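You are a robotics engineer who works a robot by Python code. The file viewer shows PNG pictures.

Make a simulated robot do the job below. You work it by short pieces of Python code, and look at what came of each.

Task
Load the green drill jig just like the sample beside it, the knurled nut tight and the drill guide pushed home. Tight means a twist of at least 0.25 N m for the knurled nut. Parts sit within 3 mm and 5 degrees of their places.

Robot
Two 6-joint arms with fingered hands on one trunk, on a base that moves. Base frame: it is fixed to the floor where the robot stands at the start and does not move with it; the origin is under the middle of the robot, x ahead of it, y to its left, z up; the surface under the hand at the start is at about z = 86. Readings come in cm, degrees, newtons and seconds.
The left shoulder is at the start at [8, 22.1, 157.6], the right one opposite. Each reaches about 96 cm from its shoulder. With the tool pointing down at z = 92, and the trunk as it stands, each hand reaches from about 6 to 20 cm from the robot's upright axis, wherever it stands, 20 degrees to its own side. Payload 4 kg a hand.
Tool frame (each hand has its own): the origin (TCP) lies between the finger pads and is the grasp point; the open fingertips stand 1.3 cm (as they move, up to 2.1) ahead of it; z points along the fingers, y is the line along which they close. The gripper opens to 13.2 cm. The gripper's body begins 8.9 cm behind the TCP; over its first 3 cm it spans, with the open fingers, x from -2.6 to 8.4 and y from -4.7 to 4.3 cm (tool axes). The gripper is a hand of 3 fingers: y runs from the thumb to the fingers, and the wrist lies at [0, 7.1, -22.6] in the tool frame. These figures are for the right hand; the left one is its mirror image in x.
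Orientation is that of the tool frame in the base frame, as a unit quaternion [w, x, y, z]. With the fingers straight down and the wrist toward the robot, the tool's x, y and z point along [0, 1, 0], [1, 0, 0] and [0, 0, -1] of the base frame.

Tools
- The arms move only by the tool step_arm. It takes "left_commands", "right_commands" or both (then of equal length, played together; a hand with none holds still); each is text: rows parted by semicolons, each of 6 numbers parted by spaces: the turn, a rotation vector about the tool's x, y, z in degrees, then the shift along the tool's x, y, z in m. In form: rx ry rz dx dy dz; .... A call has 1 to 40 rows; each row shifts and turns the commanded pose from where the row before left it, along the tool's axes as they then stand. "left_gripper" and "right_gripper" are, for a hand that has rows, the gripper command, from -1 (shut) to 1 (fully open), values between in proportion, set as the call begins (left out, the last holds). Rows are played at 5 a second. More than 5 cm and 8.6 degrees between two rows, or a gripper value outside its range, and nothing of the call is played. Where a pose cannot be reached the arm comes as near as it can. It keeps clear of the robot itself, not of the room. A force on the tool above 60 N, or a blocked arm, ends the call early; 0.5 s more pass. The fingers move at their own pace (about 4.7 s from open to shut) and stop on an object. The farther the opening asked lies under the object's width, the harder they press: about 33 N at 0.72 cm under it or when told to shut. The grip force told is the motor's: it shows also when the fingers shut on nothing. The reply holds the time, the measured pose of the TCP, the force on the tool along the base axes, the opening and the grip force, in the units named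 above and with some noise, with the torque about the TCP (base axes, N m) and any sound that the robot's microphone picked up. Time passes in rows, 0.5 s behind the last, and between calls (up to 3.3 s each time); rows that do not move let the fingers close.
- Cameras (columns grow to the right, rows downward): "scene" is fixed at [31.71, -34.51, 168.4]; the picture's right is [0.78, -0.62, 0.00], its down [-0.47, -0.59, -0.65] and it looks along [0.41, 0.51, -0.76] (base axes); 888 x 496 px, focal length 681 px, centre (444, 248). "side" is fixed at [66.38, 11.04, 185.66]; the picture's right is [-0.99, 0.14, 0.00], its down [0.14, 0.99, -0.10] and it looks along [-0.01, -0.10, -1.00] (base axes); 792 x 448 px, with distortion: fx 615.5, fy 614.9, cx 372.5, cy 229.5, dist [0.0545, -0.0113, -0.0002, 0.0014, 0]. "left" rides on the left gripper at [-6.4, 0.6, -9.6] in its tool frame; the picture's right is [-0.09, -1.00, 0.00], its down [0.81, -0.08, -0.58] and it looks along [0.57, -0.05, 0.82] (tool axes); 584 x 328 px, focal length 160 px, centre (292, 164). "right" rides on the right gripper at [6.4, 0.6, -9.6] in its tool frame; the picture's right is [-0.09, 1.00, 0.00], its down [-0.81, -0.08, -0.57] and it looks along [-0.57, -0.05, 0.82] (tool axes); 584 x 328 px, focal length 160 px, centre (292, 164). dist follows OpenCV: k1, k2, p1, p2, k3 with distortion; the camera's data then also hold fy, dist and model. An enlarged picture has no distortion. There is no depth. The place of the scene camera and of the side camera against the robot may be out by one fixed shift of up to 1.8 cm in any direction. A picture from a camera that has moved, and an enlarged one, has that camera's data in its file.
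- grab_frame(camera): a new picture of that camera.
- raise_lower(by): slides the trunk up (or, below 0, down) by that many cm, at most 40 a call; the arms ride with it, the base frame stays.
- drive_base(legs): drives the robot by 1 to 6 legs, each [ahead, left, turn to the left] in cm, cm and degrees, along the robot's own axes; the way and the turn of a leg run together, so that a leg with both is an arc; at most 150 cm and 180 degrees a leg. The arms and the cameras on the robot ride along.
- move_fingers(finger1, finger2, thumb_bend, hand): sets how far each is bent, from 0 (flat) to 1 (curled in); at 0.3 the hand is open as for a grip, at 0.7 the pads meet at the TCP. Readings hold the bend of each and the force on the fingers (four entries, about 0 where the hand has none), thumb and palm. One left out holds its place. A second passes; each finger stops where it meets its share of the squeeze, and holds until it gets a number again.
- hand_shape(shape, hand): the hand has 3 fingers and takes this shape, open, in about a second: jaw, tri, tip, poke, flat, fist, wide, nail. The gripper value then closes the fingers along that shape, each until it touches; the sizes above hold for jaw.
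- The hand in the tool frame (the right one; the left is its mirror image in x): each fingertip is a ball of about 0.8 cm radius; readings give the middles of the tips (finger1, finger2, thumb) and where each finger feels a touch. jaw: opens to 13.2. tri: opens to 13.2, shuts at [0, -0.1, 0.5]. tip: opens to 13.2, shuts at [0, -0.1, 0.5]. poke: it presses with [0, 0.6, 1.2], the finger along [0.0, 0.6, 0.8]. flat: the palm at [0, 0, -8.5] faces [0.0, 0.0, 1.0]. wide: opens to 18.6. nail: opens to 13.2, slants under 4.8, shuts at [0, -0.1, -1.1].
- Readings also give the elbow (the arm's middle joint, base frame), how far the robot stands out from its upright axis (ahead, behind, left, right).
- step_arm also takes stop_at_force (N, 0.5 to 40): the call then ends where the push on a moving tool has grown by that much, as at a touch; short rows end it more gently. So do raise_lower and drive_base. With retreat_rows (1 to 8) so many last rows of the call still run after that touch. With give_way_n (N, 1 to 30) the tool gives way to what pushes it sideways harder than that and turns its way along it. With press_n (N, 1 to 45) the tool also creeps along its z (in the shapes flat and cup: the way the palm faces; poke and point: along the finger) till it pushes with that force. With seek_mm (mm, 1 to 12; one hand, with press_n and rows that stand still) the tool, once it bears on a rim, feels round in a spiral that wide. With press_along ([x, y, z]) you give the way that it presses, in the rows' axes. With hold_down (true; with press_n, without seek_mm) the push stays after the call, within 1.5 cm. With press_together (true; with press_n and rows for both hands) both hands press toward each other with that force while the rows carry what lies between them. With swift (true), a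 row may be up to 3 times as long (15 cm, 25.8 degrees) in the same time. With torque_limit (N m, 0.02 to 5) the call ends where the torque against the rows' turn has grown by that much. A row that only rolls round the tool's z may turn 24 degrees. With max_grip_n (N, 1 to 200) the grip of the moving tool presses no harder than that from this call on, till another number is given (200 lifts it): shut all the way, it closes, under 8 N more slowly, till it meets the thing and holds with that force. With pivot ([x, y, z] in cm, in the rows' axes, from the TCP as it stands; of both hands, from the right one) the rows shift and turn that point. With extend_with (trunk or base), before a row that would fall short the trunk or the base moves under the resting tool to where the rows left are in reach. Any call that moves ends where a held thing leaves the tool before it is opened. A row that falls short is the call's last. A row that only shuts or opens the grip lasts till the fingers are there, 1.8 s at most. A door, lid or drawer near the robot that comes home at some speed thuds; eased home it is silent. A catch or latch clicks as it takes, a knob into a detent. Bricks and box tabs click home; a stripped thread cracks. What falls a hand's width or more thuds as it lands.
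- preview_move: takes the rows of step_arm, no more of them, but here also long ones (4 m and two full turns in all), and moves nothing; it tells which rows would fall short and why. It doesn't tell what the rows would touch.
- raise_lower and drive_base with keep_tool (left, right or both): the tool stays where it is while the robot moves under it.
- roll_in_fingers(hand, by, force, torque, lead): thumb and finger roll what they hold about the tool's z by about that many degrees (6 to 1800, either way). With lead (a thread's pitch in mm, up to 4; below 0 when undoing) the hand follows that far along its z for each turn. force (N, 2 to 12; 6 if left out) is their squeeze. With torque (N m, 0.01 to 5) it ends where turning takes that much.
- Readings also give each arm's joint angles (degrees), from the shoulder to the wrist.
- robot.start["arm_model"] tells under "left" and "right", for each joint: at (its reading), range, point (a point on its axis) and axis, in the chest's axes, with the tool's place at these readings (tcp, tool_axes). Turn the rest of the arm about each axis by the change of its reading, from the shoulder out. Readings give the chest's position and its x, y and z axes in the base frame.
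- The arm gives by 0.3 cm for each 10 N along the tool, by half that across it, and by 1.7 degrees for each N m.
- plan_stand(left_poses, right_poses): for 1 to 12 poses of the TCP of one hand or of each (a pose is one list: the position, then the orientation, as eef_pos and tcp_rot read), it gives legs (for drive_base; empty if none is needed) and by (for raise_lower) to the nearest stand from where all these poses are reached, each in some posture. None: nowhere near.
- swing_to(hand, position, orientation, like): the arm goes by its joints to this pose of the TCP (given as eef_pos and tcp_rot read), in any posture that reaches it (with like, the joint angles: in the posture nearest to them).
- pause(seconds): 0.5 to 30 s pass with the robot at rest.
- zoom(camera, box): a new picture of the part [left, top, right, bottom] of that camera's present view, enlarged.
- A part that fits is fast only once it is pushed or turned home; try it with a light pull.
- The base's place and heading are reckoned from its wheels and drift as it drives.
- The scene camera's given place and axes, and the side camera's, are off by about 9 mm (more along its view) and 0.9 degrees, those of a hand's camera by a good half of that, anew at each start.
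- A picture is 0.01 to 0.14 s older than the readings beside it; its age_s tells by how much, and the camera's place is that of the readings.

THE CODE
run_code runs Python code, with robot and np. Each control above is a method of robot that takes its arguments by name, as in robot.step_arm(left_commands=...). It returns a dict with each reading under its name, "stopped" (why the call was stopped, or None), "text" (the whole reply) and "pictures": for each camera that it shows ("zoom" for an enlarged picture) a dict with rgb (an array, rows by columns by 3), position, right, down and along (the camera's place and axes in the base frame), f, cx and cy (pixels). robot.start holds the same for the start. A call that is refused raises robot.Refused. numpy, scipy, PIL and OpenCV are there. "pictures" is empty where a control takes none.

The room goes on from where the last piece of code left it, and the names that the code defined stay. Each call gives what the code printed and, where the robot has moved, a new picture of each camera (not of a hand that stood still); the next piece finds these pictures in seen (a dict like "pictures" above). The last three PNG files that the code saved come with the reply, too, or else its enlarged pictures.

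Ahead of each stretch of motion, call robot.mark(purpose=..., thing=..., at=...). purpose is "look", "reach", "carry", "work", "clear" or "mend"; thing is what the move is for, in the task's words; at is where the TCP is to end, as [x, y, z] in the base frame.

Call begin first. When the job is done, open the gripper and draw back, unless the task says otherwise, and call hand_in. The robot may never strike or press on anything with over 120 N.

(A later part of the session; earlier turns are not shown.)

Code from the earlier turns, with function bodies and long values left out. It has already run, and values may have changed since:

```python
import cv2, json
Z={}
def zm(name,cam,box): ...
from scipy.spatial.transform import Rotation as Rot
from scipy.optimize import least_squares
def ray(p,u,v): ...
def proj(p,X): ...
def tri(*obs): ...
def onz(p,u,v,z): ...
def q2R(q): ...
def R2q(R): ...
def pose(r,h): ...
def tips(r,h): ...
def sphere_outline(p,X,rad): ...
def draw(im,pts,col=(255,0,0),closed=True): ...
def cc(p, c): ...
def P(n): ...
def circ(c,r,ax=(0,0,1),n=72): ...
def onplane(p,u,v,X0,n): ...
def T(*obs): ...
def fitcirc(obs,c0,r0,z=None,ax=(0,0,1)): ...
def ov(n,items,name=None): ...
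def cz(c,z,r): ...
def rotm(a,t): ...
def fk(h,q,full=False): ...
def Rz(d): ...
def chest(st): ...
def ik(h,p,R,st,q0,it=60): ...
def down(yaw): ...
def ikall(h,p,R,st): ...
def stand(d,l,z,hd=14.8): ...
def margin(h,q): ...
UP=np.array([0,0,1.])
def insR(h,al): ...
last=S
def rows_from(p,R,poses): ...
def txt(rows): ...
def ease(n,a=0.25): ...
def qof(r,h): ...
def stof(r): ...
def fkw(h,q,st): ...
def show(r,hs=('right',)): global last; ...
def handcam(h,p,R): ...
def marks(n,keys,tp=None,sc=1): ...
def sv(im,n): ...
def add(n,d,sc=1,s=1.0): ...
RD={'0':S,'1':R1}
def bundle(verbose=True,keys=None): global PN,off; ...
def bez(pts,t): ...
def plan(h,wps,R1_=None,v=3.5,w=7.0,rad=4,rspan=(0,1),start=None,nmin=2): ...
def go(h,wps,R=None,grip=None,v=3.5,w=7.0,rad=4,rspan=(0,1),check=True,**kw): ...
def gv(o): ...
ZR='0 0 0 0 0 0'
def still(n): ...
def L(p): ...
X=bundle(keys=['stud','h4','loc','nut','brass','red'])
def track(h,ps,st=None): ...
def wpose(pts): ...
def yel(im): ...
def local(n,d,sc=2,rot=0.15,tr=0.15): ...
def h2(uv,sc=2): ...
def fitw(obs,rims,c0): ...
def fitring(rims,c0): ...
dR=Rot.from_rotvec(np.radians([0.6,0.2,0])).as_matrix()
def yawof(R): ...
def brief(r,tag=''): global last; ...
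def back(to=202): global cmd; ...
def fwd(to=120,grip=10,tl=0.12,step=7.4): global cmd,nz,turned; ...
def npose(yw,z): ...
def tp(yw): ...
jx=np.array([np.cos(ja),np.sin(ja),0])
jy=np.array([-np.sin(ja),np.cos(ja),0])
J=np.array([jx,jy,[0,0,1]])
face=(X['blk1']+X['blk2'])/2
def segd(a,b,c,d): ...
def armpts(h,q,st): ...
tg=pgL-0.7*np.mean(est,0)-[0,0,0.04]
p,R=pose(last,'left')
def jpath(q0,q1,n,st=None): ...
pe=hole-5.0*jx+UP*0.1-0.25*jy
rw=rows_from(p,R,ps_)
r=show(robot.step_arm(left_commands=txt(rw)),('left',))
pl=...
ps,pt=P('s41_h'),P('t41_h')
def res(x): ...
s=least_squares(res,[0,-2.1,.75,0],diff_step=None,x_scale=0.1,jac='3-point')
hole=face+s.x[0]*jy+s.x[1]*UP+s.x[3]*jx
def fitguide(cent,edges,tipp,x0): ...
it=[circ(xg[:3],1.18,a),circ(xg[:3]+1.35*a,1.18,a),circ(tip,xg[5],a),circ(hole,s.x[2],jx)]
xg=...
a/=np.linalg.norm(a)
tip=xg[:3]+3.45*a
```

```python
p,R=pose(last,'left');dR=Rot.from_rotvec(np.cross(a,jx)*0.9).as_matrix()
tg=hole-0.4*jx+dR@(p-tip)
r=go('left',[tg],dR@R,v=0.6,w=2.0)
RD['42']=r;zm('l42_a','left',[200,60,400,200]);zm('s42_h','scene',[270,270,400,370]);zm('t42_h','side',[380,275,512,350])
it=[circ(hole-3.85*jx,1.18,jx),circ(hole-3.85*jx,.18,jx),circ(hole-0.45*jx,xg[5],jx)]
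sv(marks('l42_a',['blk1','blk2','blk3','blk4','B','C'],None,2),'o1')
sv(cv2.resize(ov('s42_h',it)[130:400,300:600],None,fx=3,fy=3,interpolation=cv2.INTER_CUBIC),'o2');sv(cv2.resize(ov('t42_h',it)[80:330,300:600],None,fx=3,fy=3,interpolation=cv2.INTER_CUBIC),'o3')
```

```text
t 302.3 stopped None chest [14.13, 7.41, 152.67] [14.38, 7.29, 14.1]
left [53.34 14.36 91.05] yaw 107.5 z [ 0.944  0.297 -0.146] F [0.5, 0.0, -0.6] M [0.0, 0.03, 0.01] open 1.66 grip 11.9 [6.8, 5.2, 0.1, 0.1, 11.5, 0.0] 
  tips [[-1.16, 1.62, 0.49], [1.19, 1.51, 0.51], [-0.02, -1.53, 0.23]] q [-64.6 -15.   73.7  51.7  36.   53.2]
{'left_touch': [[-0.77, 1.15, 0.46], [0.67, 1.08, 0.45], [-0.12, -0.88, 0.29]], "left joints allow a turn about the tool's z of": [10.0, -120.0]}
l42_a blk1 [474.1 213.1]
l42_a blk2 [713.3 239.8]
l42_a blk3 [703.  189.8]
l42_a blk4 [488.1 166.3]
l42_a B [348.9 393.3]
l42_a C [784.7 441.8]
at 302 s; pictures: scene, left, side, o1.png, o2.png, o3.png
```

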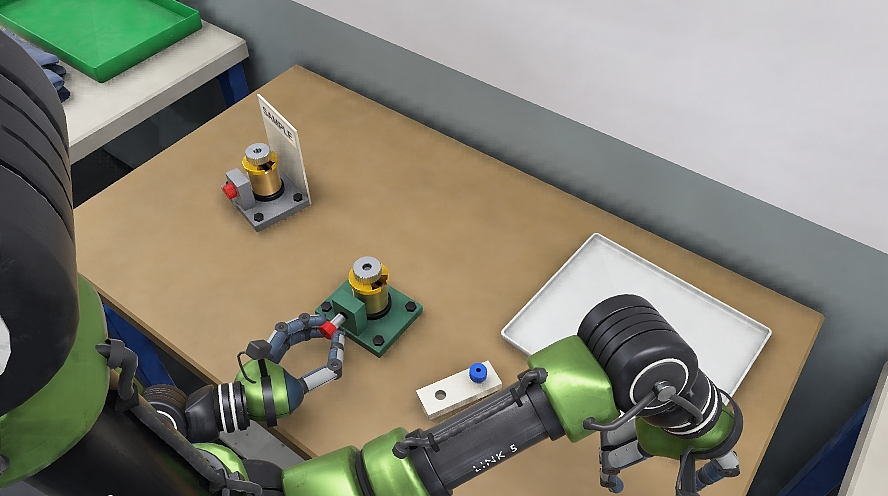

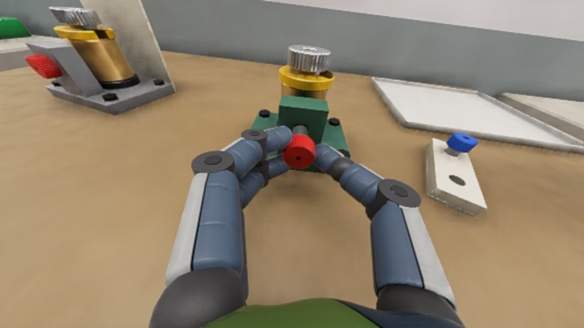

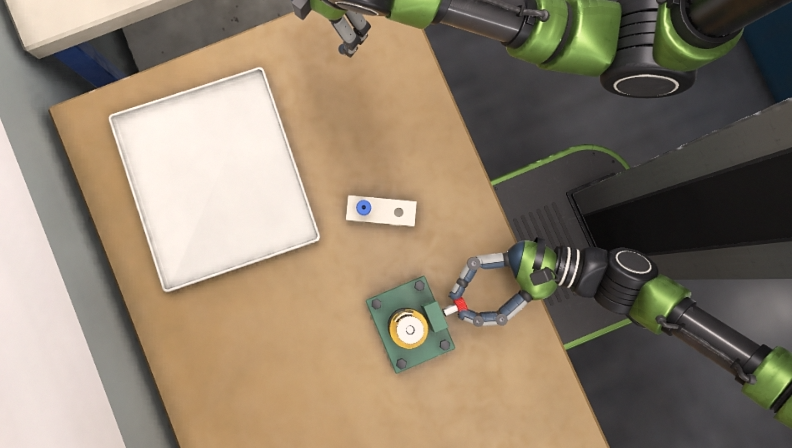

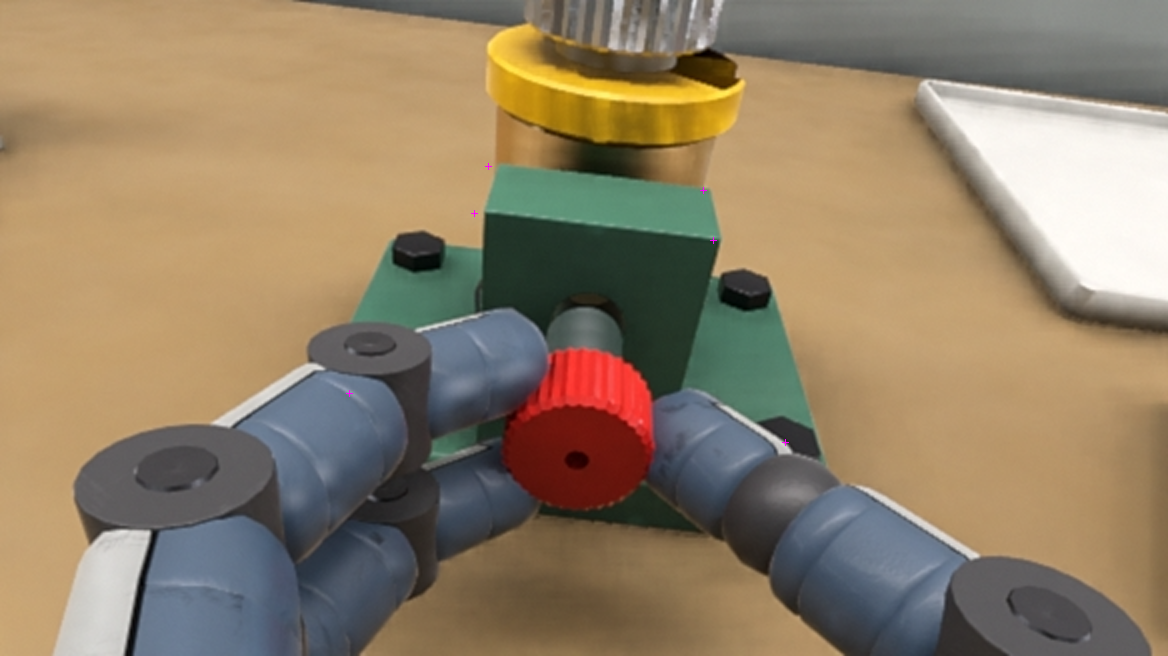

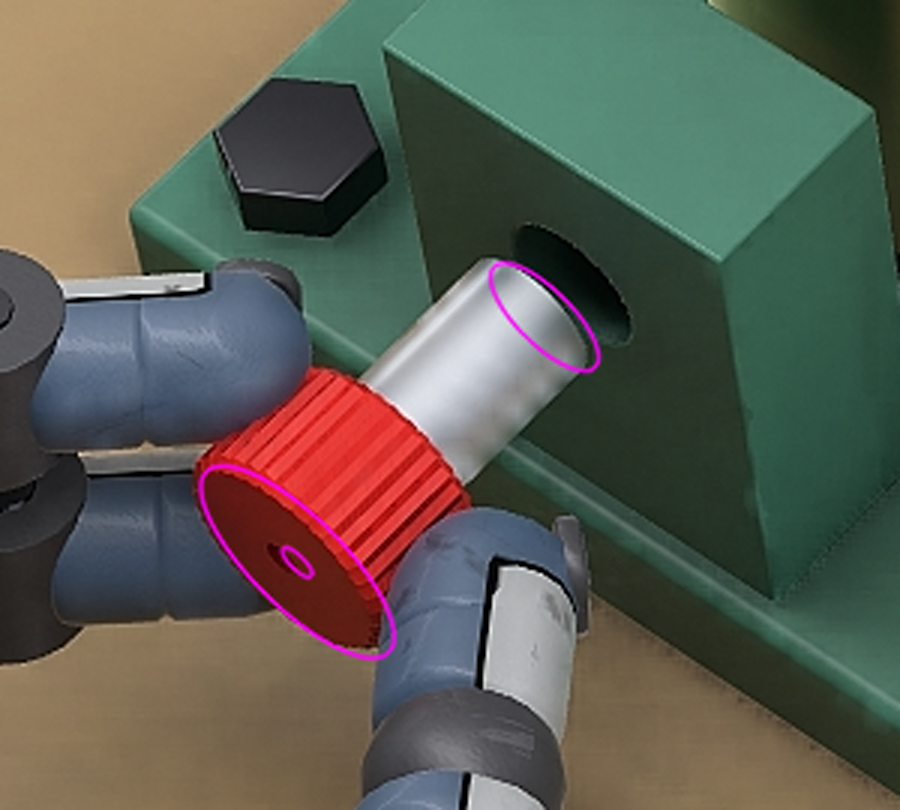

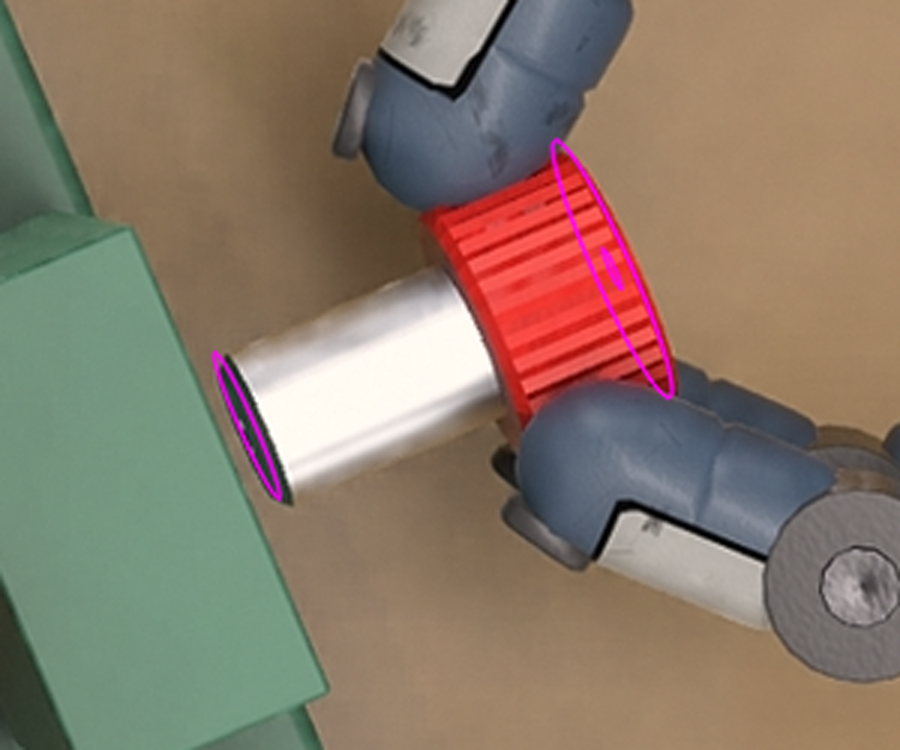

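```python
p,R=pose(last,'left')
robot.mark(purpose='work',thing='red drill guide',at=L(p+2.6*jx))
r=go('left',[p+0.35*jx-0.05*jy,p+2.7*jx-0.05*jy],None,v=0.3,rad=0.1,stop_at_force=6);print(r['text'][-300:])
RD['43']=r;zm('l43_a','left',[200,60,400,200]);zm('s43_h','scene',[270,270,400,370]);zm('t43_h','side',[380,275,512,350])
it=[circ(hole-1.35*jx,1.18,jx),circ(hole-1.35*jx,.18,jx)]
def views(k):
    sv(marks('l%s_a'%k,[],None,2),'o1')
    sv(cv2.resize(ov('s%s_h'%k,it)[100:370,320:620],None,fx=3,fy=3,interpolation=cv2.INTER_CUBIC),'o2');sv(cv2.resize(ov('t%s_h'%k,it)[90:350,240:560],None,fx=3,fy=3,interpolation=cv2.INTER_CUBIC),'o3')
views(43);print(J@(pose(r,'left')[0]-p))
```

```text
t 305.1 stopped stopped in row 11 (left hand): the force on the tool changed by as much as was asked; the commanded pose now lies on the row's line, as far along as the tool got chest [14.13, 7.4, 152.67] [14.38, 7.29, 14.1]
left [55.33 14.77 91.08] yaw 107.2 z [ 0.946  0.292 -0.142] F [-1.4, -0.7, -0.8] M [0.0, 0.01, -0.03] open 1.68 grip 12.5 [7.1, 5.6, 0.1, 0.0, 13.1, 0.0] 
  tips [[-1.16, 1.62, 0.49], [1.19, 1.51, 0.51], [-0.02, -1.53, 0.23]] q [-59.9 -13.6  72.2  44.6  33.3  58.6]
{'left_touch': [[-0.78, 1.2, 0.56], [0.68, 1.12, 0.4], [-0.21, -1.06, 0.55]], "left joints allow a turn about the tool's z of": [10.0, -120.0], 'stopped in row 11 (left hand)': "the force on the tool changed by as much as was asked; the commanded pose now lies on the row's line, as far along as the tool got"}
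 34.9, 54.4]
chest position: [14.13, 7.4, 152.67]
chest axes: [[0.9698, 0.244, -0.0012], [-0.244, 0.9698, 0.0007], [0.0014, -0.0003, 1.0]]
stopped in row 11 (left hand): the force on the tool changed by as much as was asked; the commanded pose now lies on the row's line, as far along as the tool got
[ 2.029 -0.107  0.03 ]
at 305 s; pictures: scene, left, side, o1.png, o2.png, o3.png
```

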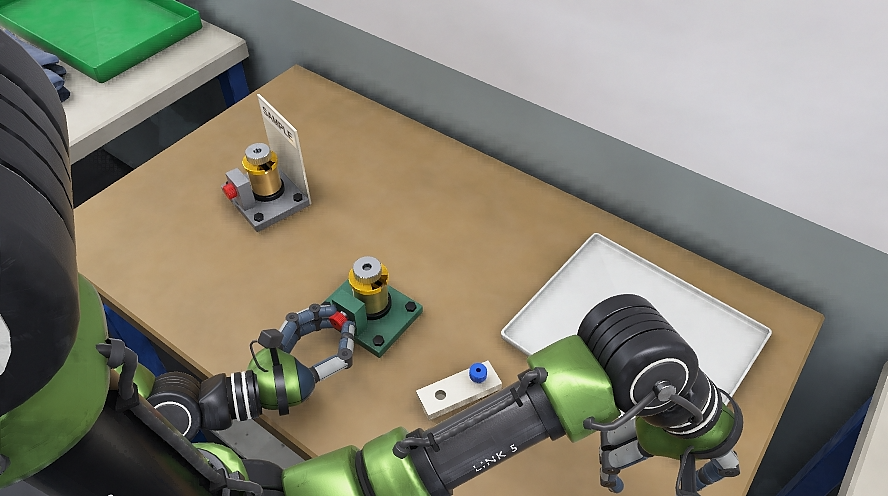

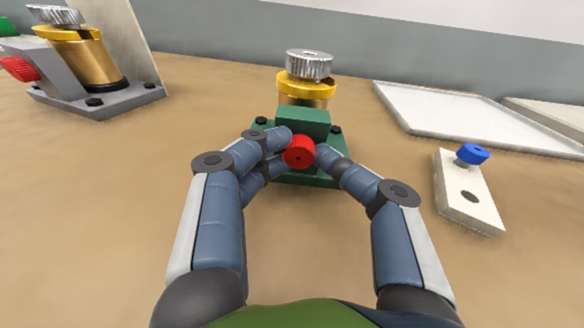

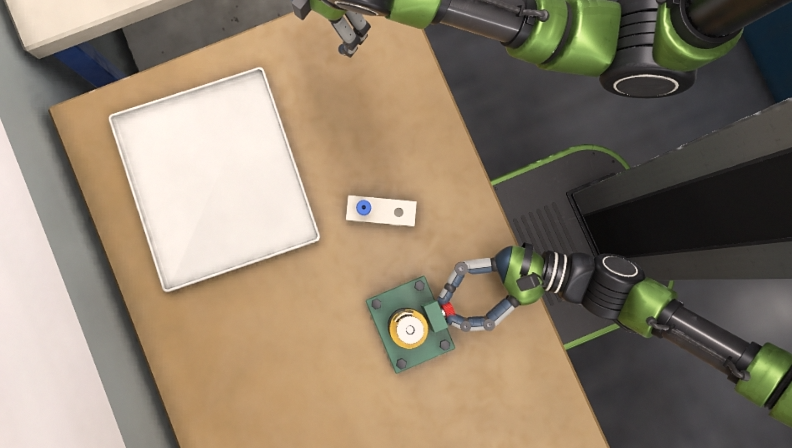

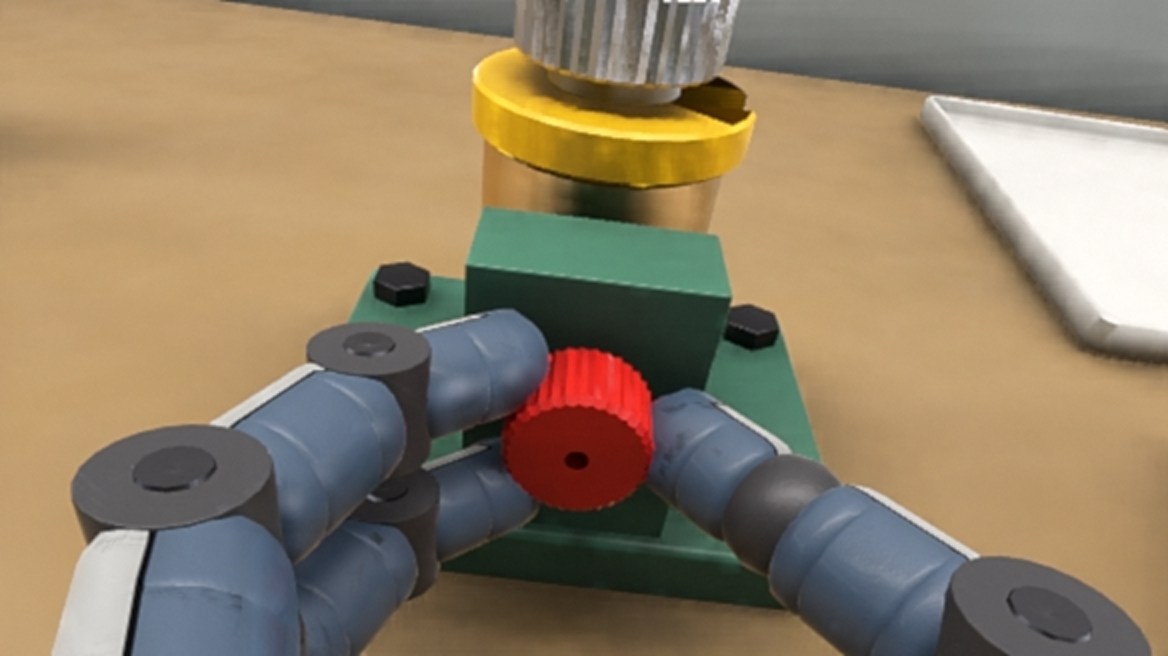

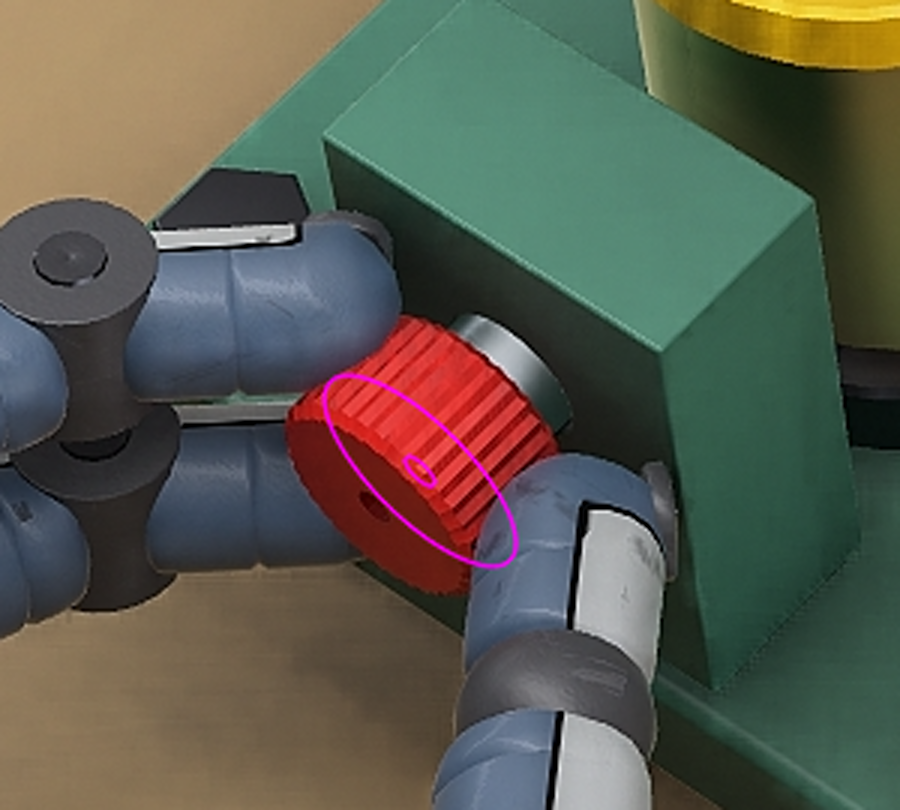

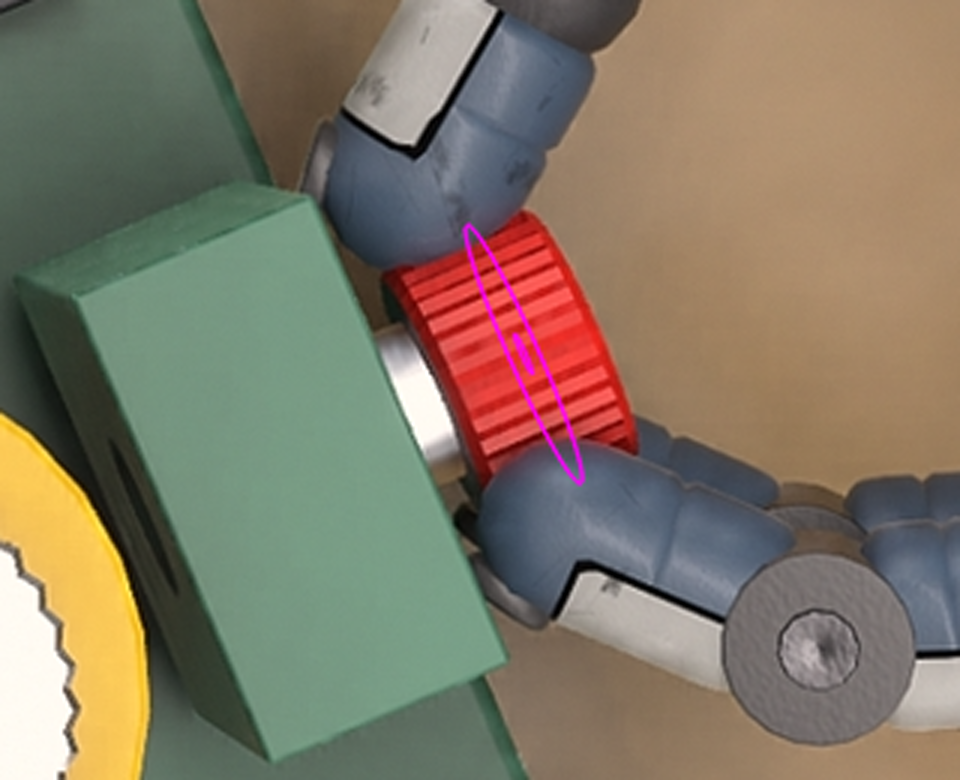

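```python
p,R=pose(last,'left')
ps_=[(p-d*jx+e*jy,R) for d,e in ((0,0),(0,0),(0.1,0),(0.5,0.02),(1.3,0.1),(2.0,0.2),(2.4,0.25))]
r=show(robot.step_arm(left_commands=txt(rows_from(p,R,ps_)),left_gripper=gv(3.1)),('left',))
RD['44']=r;zm('l44_a','left',[200,60,400,200]);zm('s44_h','scene',[270,270,400,370]);zm('t44_h','side',[380,275,512,350]);views(44)
```

```text
t 307.7 stopped None chest [14.11, 7.41, 152.67] [14.38, 7.29, 14.1]
left [52.89 14.55 90.97] yaw 107.4 z [ 0.945  0.295 -0.144] F [0.0, -0.1, -0.1] M [0.0, 0.01, -0.03] open 3.09 grip 0.1 [0.0, 0.0, 0.1, 0.0, 0.0, 0.0] 
  tips [[-1.19, 2.42, 0.48], [1.2, 2.37, 0.47], [0.01, -2.43, 0.5]] q [-65.4 -15.4  73.5  51.5  37.1  53.8]
{"left joints allow a turn about the tool's z of": [20.0, -120.0]}
at 308 s; pictures: scene, left, side, o1.png, o2.png, o3.png
```

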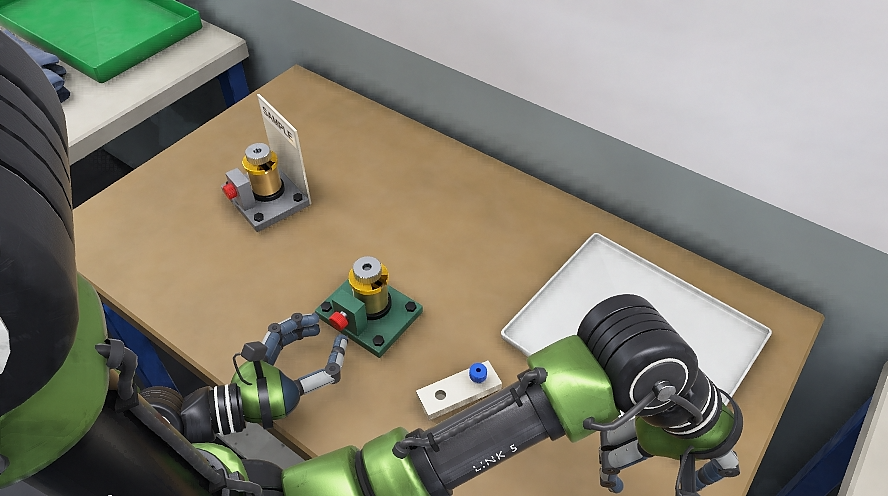

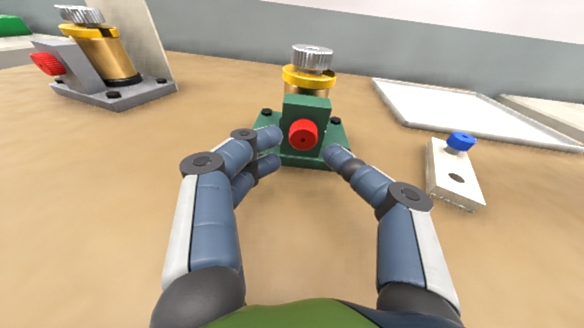

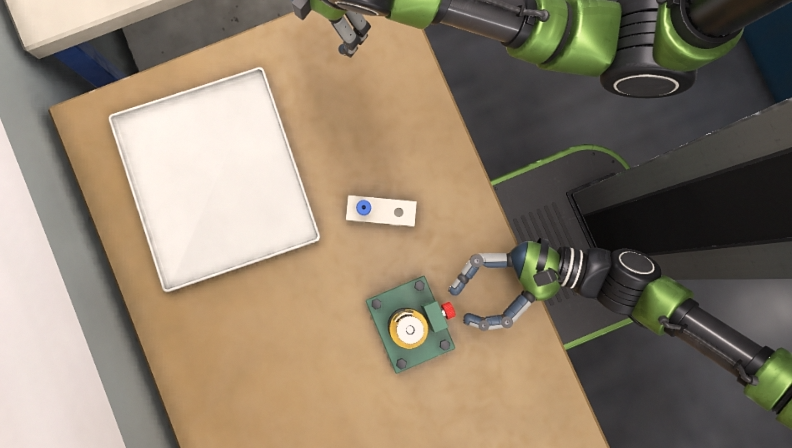

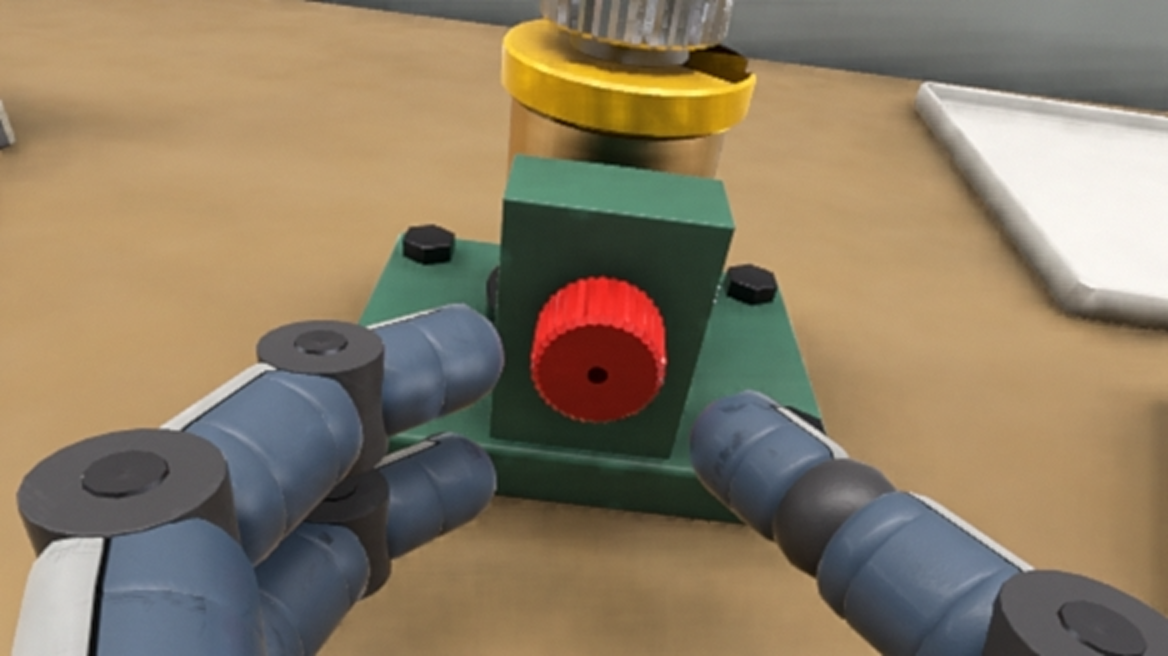

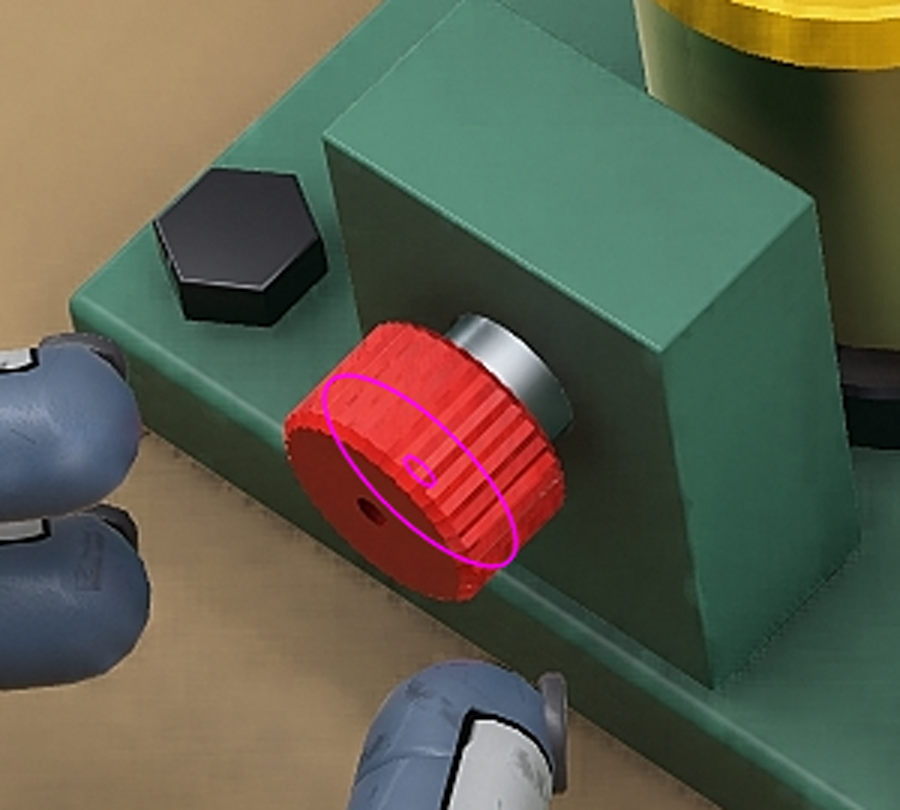

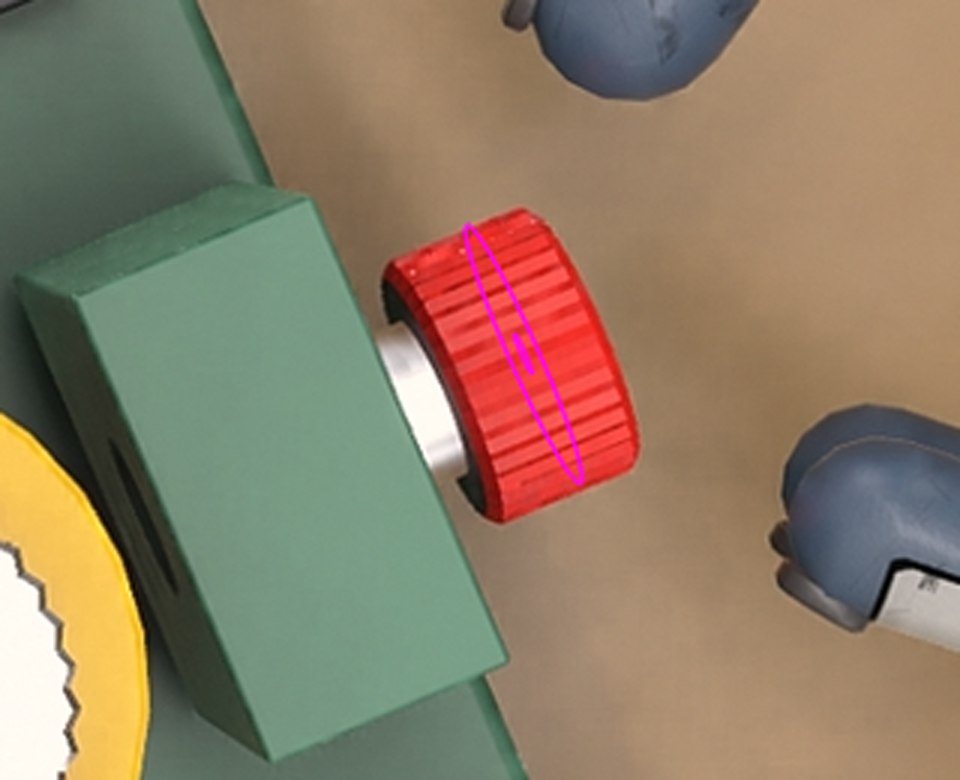

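```python
r=show(robot.step_arm(left_commands=ZR,left_gripper=gv(0.15)),('left',))
p,R=pose(last,'left')
robot.mark(purpose='work',thing='red drill guide',at=L(p+1.2*jx))
r=go('left',[p+0.3*jx+0.2*UP,p+1.8*jx+0.2*UP],None,v=0.25,rad=0.1,stop_at_force=12);print(J@(pose(r,'left')[0]-p));print(r['text'][-300:])
RD['45']=r;zm('l45_a','left',[200,60,400,200]);zm('s45_h','scene',[270,270,400,370]);zm('t45_h','side',[380,275,512,350]);views(45)
```

```text
t 309.5 stopped None chest [14.11, 7.41, 152.67] [14.38, 7.29, 14.1]
left [52.89 14.56 90.96] yaw 107.3 z [ 0.945  0.293 -0.143] F [-0.2, -0.6, 0.1] M [0.02, 0.0, -0.02] open 0.02 grip 9.1 [0.1, 0.0, 0.1, 0.0, 0.1, 0.0] 
  tips [[-1.21, 0.51, 0.63], [1.17, 0.56, 0.43], [-0.03, -0.6, 0.41]] q [-65.4 -15.4  73.5  51.5  37.1  53.8]
{'left_mean force': [-0.15, -0.08, -0.08], 'right_mean force': [0.0, 0.03, 0.02], "left joints allow a turn about the tool's z of": [20.0, -120.0]}
t 312.3 stopped stopped in row 10 (left hand): the force on the tool changed by as much as was asked; the commanded pose now lies on the row's line, as far along as the tool got chest [13.99, 7.47, 152.73] [14.38, 7.29, 14.1]
left [54.01 14.87 91.13] yaw 107.5 z [ 0.945  0.296 -0.141] F [-7.2, -0.3, 1.5] M [0.03, -0.05, 0.04] open 0.02 grip 11.9 [11.8, 0.0, 0.0, 0.0, 0.0, 0.0] 
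  tips [[-1.21, 0.31, 0.35], [1.22, 0.54, 0.41], [0.03, -0.2, 0.21]] q [-62.4 -14.8  73.4  48.2  35.   55.8]
{'left_touch': [[-0.8, 0.08, 0.8], None, None], "left joints allow a turn about the tool's z of": [10.0, -120.0], 'stopped in row 10 (left hand)': "the force on the tool changed by as much as was asked; the commanded pose now lies on the row's line, as far along as the tool got"}
[1.162 0.017 0.17 ]
35.7, 54.4]
chest position: [13.99, 7.47, 152.73]
chest axes: [[0.9698, 0.244, -0.0005], [-0.244, 0.9698, 0.0004], [0.0006, -0.0003, 1.0]]
stopped in row 10 (left hand): the force on the tool changed by as much as was asked; the commanded pose now lies on the row's line, as far along as the tool got
at 312 s; pictures: scene, left, side, o1.png, o2.png, o3.png
```

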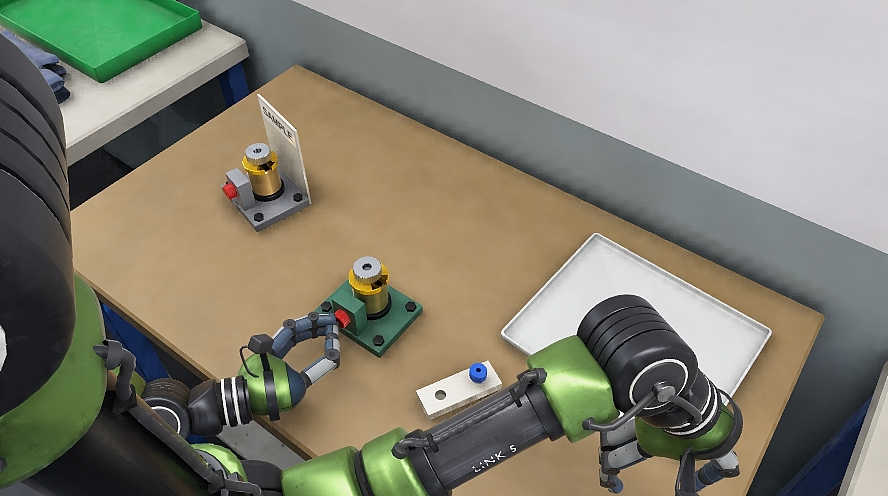

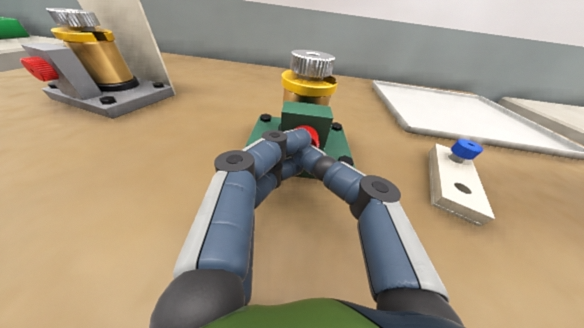

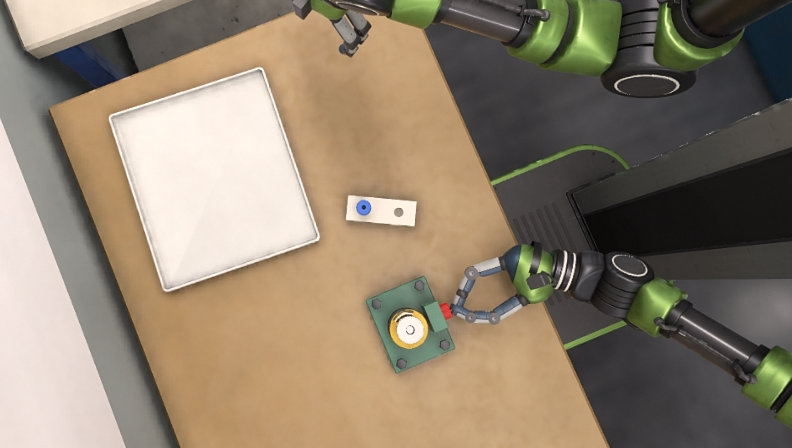

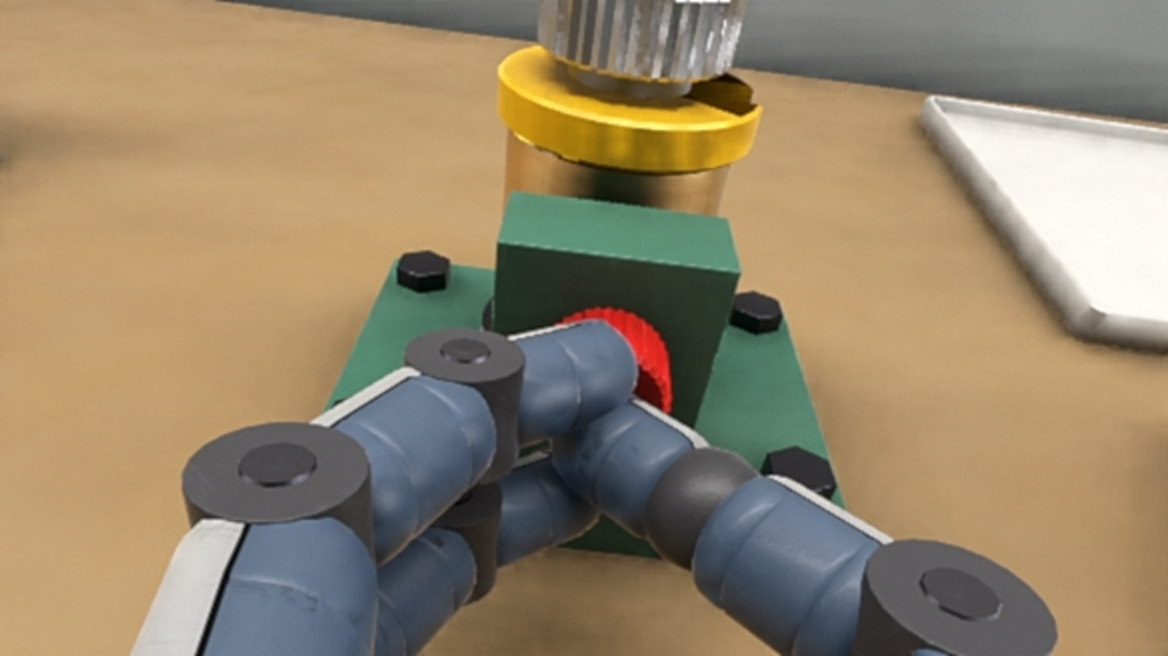

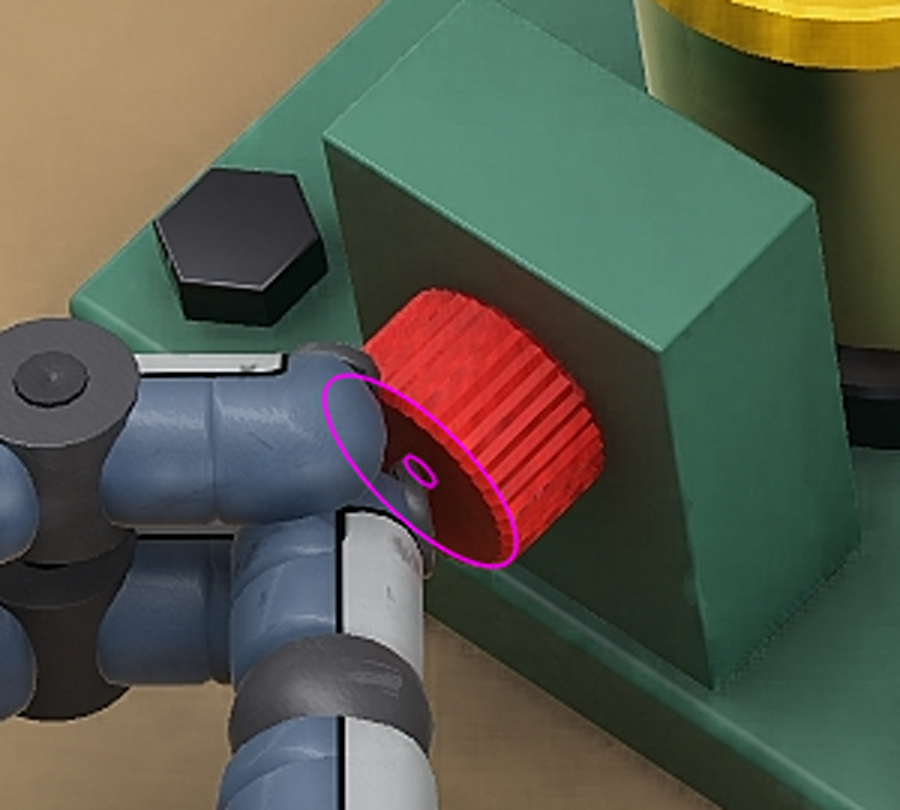

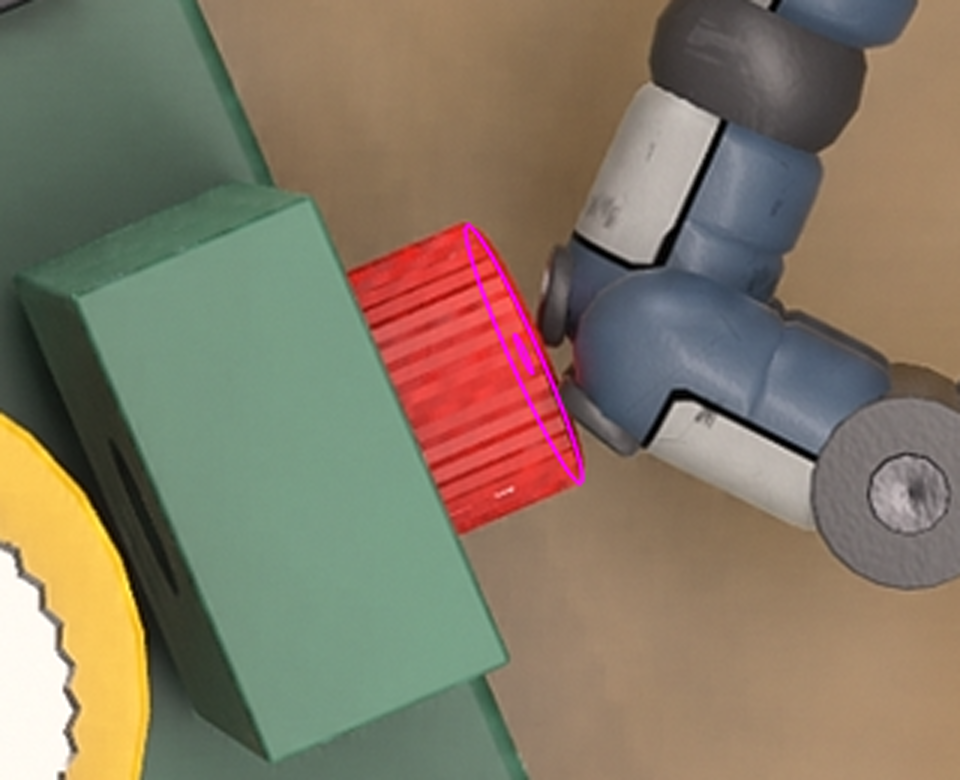

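```python
zm('s45_s','scene',[208,165,268,210]);zm('s45_g','scene',[322,290,382,335]);zm('t45_g','side',[410,290,470,335])
sf=(X['sb1']+X['sb3'])/2;sh=sf.copy();sh[2]+=hole[2]-face[2];ex_=np.array([1.,0,0])
a1=ov('s45_s',[circ(sh-1.38*ex_,1.15,ex_),circ(sh-1.38*ex_,.18,ex_),circ(sh-0.1*ex_,1.22,ex_)])
a2=ov('s45_g',[circ(hole-1.35*jx,1.15,jx),circ(hole-1.35*jx,.18,jx),circ(hole-0.07*jx,1.22,jx)])
sv(a1,'o1');sv(a2,'o2');sv(Z['t45_g']['rgb'],'o3')
```

```text
at 312 s; pictures: o1.png, o2.png, o3.png
```

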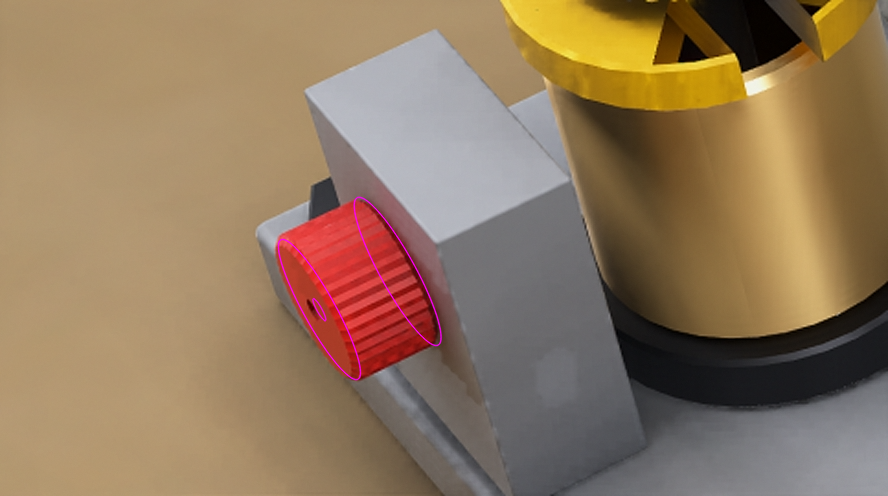

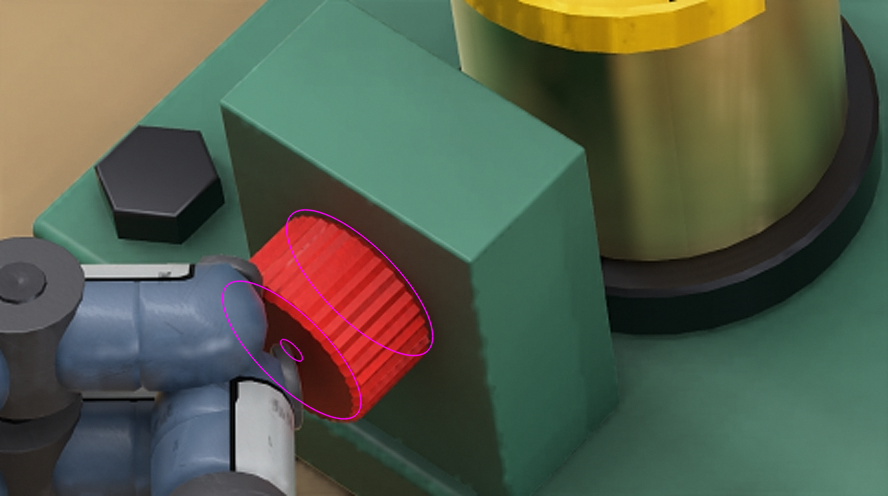

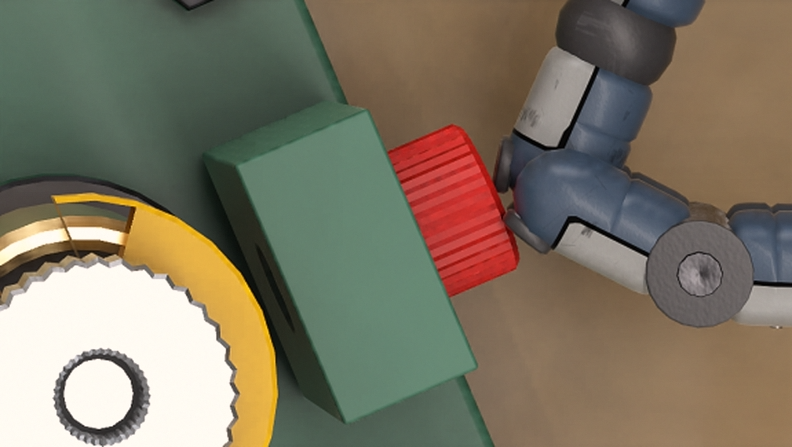

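```python
p,R=pose(last,'left')
r=go('left',[p+0.55*jx],None,v=0.17,stop_at_force=16);print(J@(pose(r,'left')[0]-p));print(r['text'][-200:])
def redc(n):
    im=Z[n]['rgb'].astype(float);m=(im[...,0]>150)&(im[...,0]>2*im[...,1]);return m.sum(),np.argwhere(m).mean(0)
zm('t46_g','side',[410,290,470,335]);print(redc('t45_g'),redc('t46_g'))
```

```text
t 313.7 stopped None chest [13.89, 7.43, 152.62] [14.37, 7.29, 14.1]
left [54.04 14.97 91.27] yaw 107.4 z [ 0.945  0.295 -0.141] F [-15.2, -2.4, 0.0] M [-0.01, -0.1, 0.02] open 0.02 grip 11.7 [19.1, 0.1, 0.0, 0.0, 0.1, 0.1] 
  tips [[-1.19, 0.18, 0.2], [1.22, 0.54, 0.41], [-0.02, -0.11, 0.14]] q [-61.8 -14.8  73.3  47.3  34.5  56.5]
{'left_touch': [[-0.84, -0.04, 0.97], None, None], "left joints allow a turn about the tool's z of": [10.0, -120.0]}
[0.054 0.089 0.14 ]
 x, y, heading: [14.37, 7.29, 14.1]
stands out: [47.9, 29.0, 35.6, 54.3]
chest position: [13.89, 7.43, 152.62]
chest axes: [[0.9698, 0.2441, 0.001], [-0.2441, 0.9698, 0.0002], [-0.0009, -0.0004, 1.0]]
(np.int64(12119), array([208.18 , 455.539])) (np.int64(12144), array([207.105, 455.101]))
at 314 s; pictures: scene, side, t46_g.png
```

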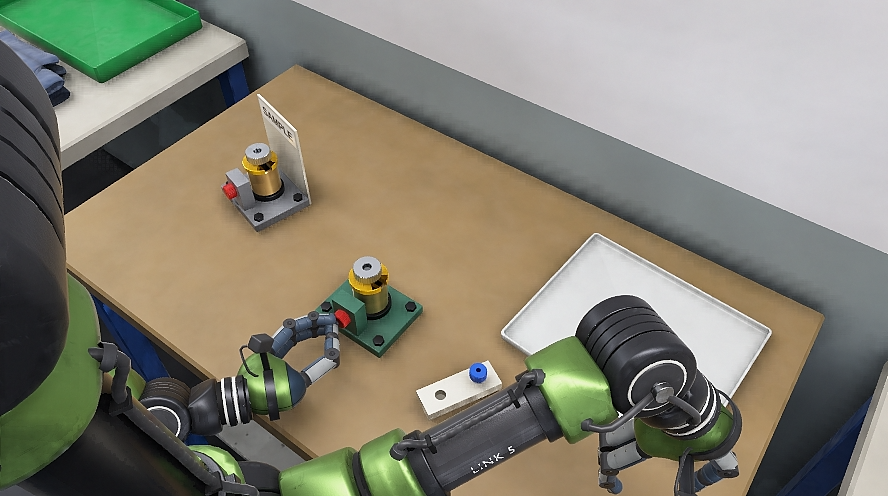

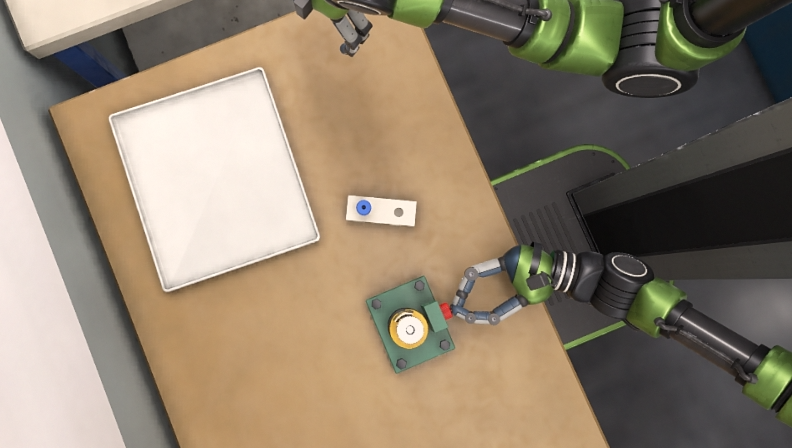

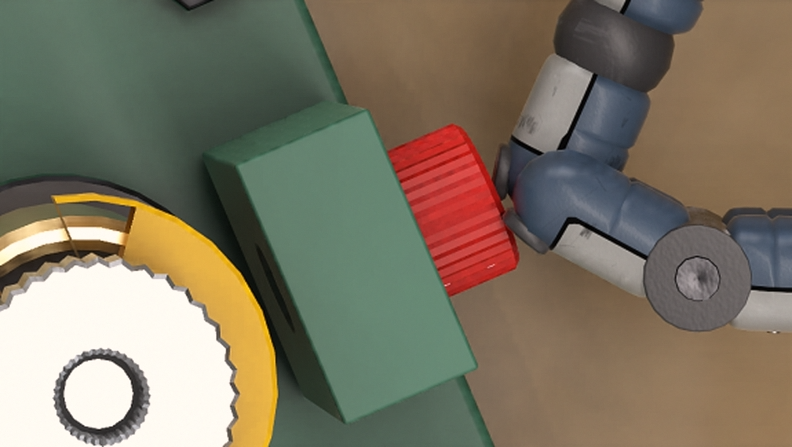

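```python
p,R=pose(last,'left');p43=pose(RD['43'],'left')[0]
robot.mark(purpose='work',thing='red drill guide',at=L(p43))
r=go('left',[p-0.9*jx],None,v=0.5)
r=show(robot.step_arm(left_commands=ZR,left_gripper=gv(2.5)),('left',))
p,R=pose(last,'left');d=J@(p43-p);print(d)
zm('t47_g','side',[410,290,470,335]);print(redc('t46_g'),redc('t47_g'))
RD['47']=r;zm('l47_a','left',[200,60,400,200]);zm('s47_h','scene',[270,270,400,370]);zm('t47_h','side',[380,275,512,350]);views(47)
```

```text
t 314.9 stopped None chest [14.28, 7.39, 152.61] [14.39, 7.29, 14.1]
left [53.83 14.84 91.37] yaw 107.3 z [ 0.945  0.294 -0.144] F [-0.7, -0.1, 0.5] M [0.0, -0.01, 0.0] open 0.02 grip 3.5 [0.1, 0.0, 0.1, 0.0, 0.0, 0.0] 
  tips [[-1.15, 0.35, 0.41], [1.22, 0.54, 0.41], [0.04, -0.19, 0.29]] q [-62.9 -15.   73.7  49.   35.1  55.3]
{"left joints allow a turn about the tool's z of": [10.0, -120.0]}
t 316.0 stopped None chest [14.27, 7.39, 152.61] [14.38, 7.29, 14.1]
left [53.82 14.84 91.36] yaw 107.3 z [ 0.945  0.294 -0.144] F [0.5, -0.1, 0.3] M [0.01, 0.05, 0.01] open 2.54 grip 0.0 [0.0, 0.0, 0.1, 0.0, 0.0, 0.0] 
  tips [[-1.19, 2.05, 0.66], [1.19, 2.02, 0.53], [0.01, -2.19, 0.35]] q [-62.9 -15.   73.7  49.   35.1  55.3]
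{'left_mean force': [0.11, 0.07, 0.13], 'right_mean force': [-0.12, 0.06, -0.04], "left joints allow a turn about the tool's z of": [10.0, -120.0]}
[ 1.443 -0.45  -0.28 ]
(np.int64(12144), array([207.105, 455.101])) (np.int64(12508), array([208.015, 462.919]))
at 316 s; pictures: scene, left, side, o1.png, o2.png, o3.png
```

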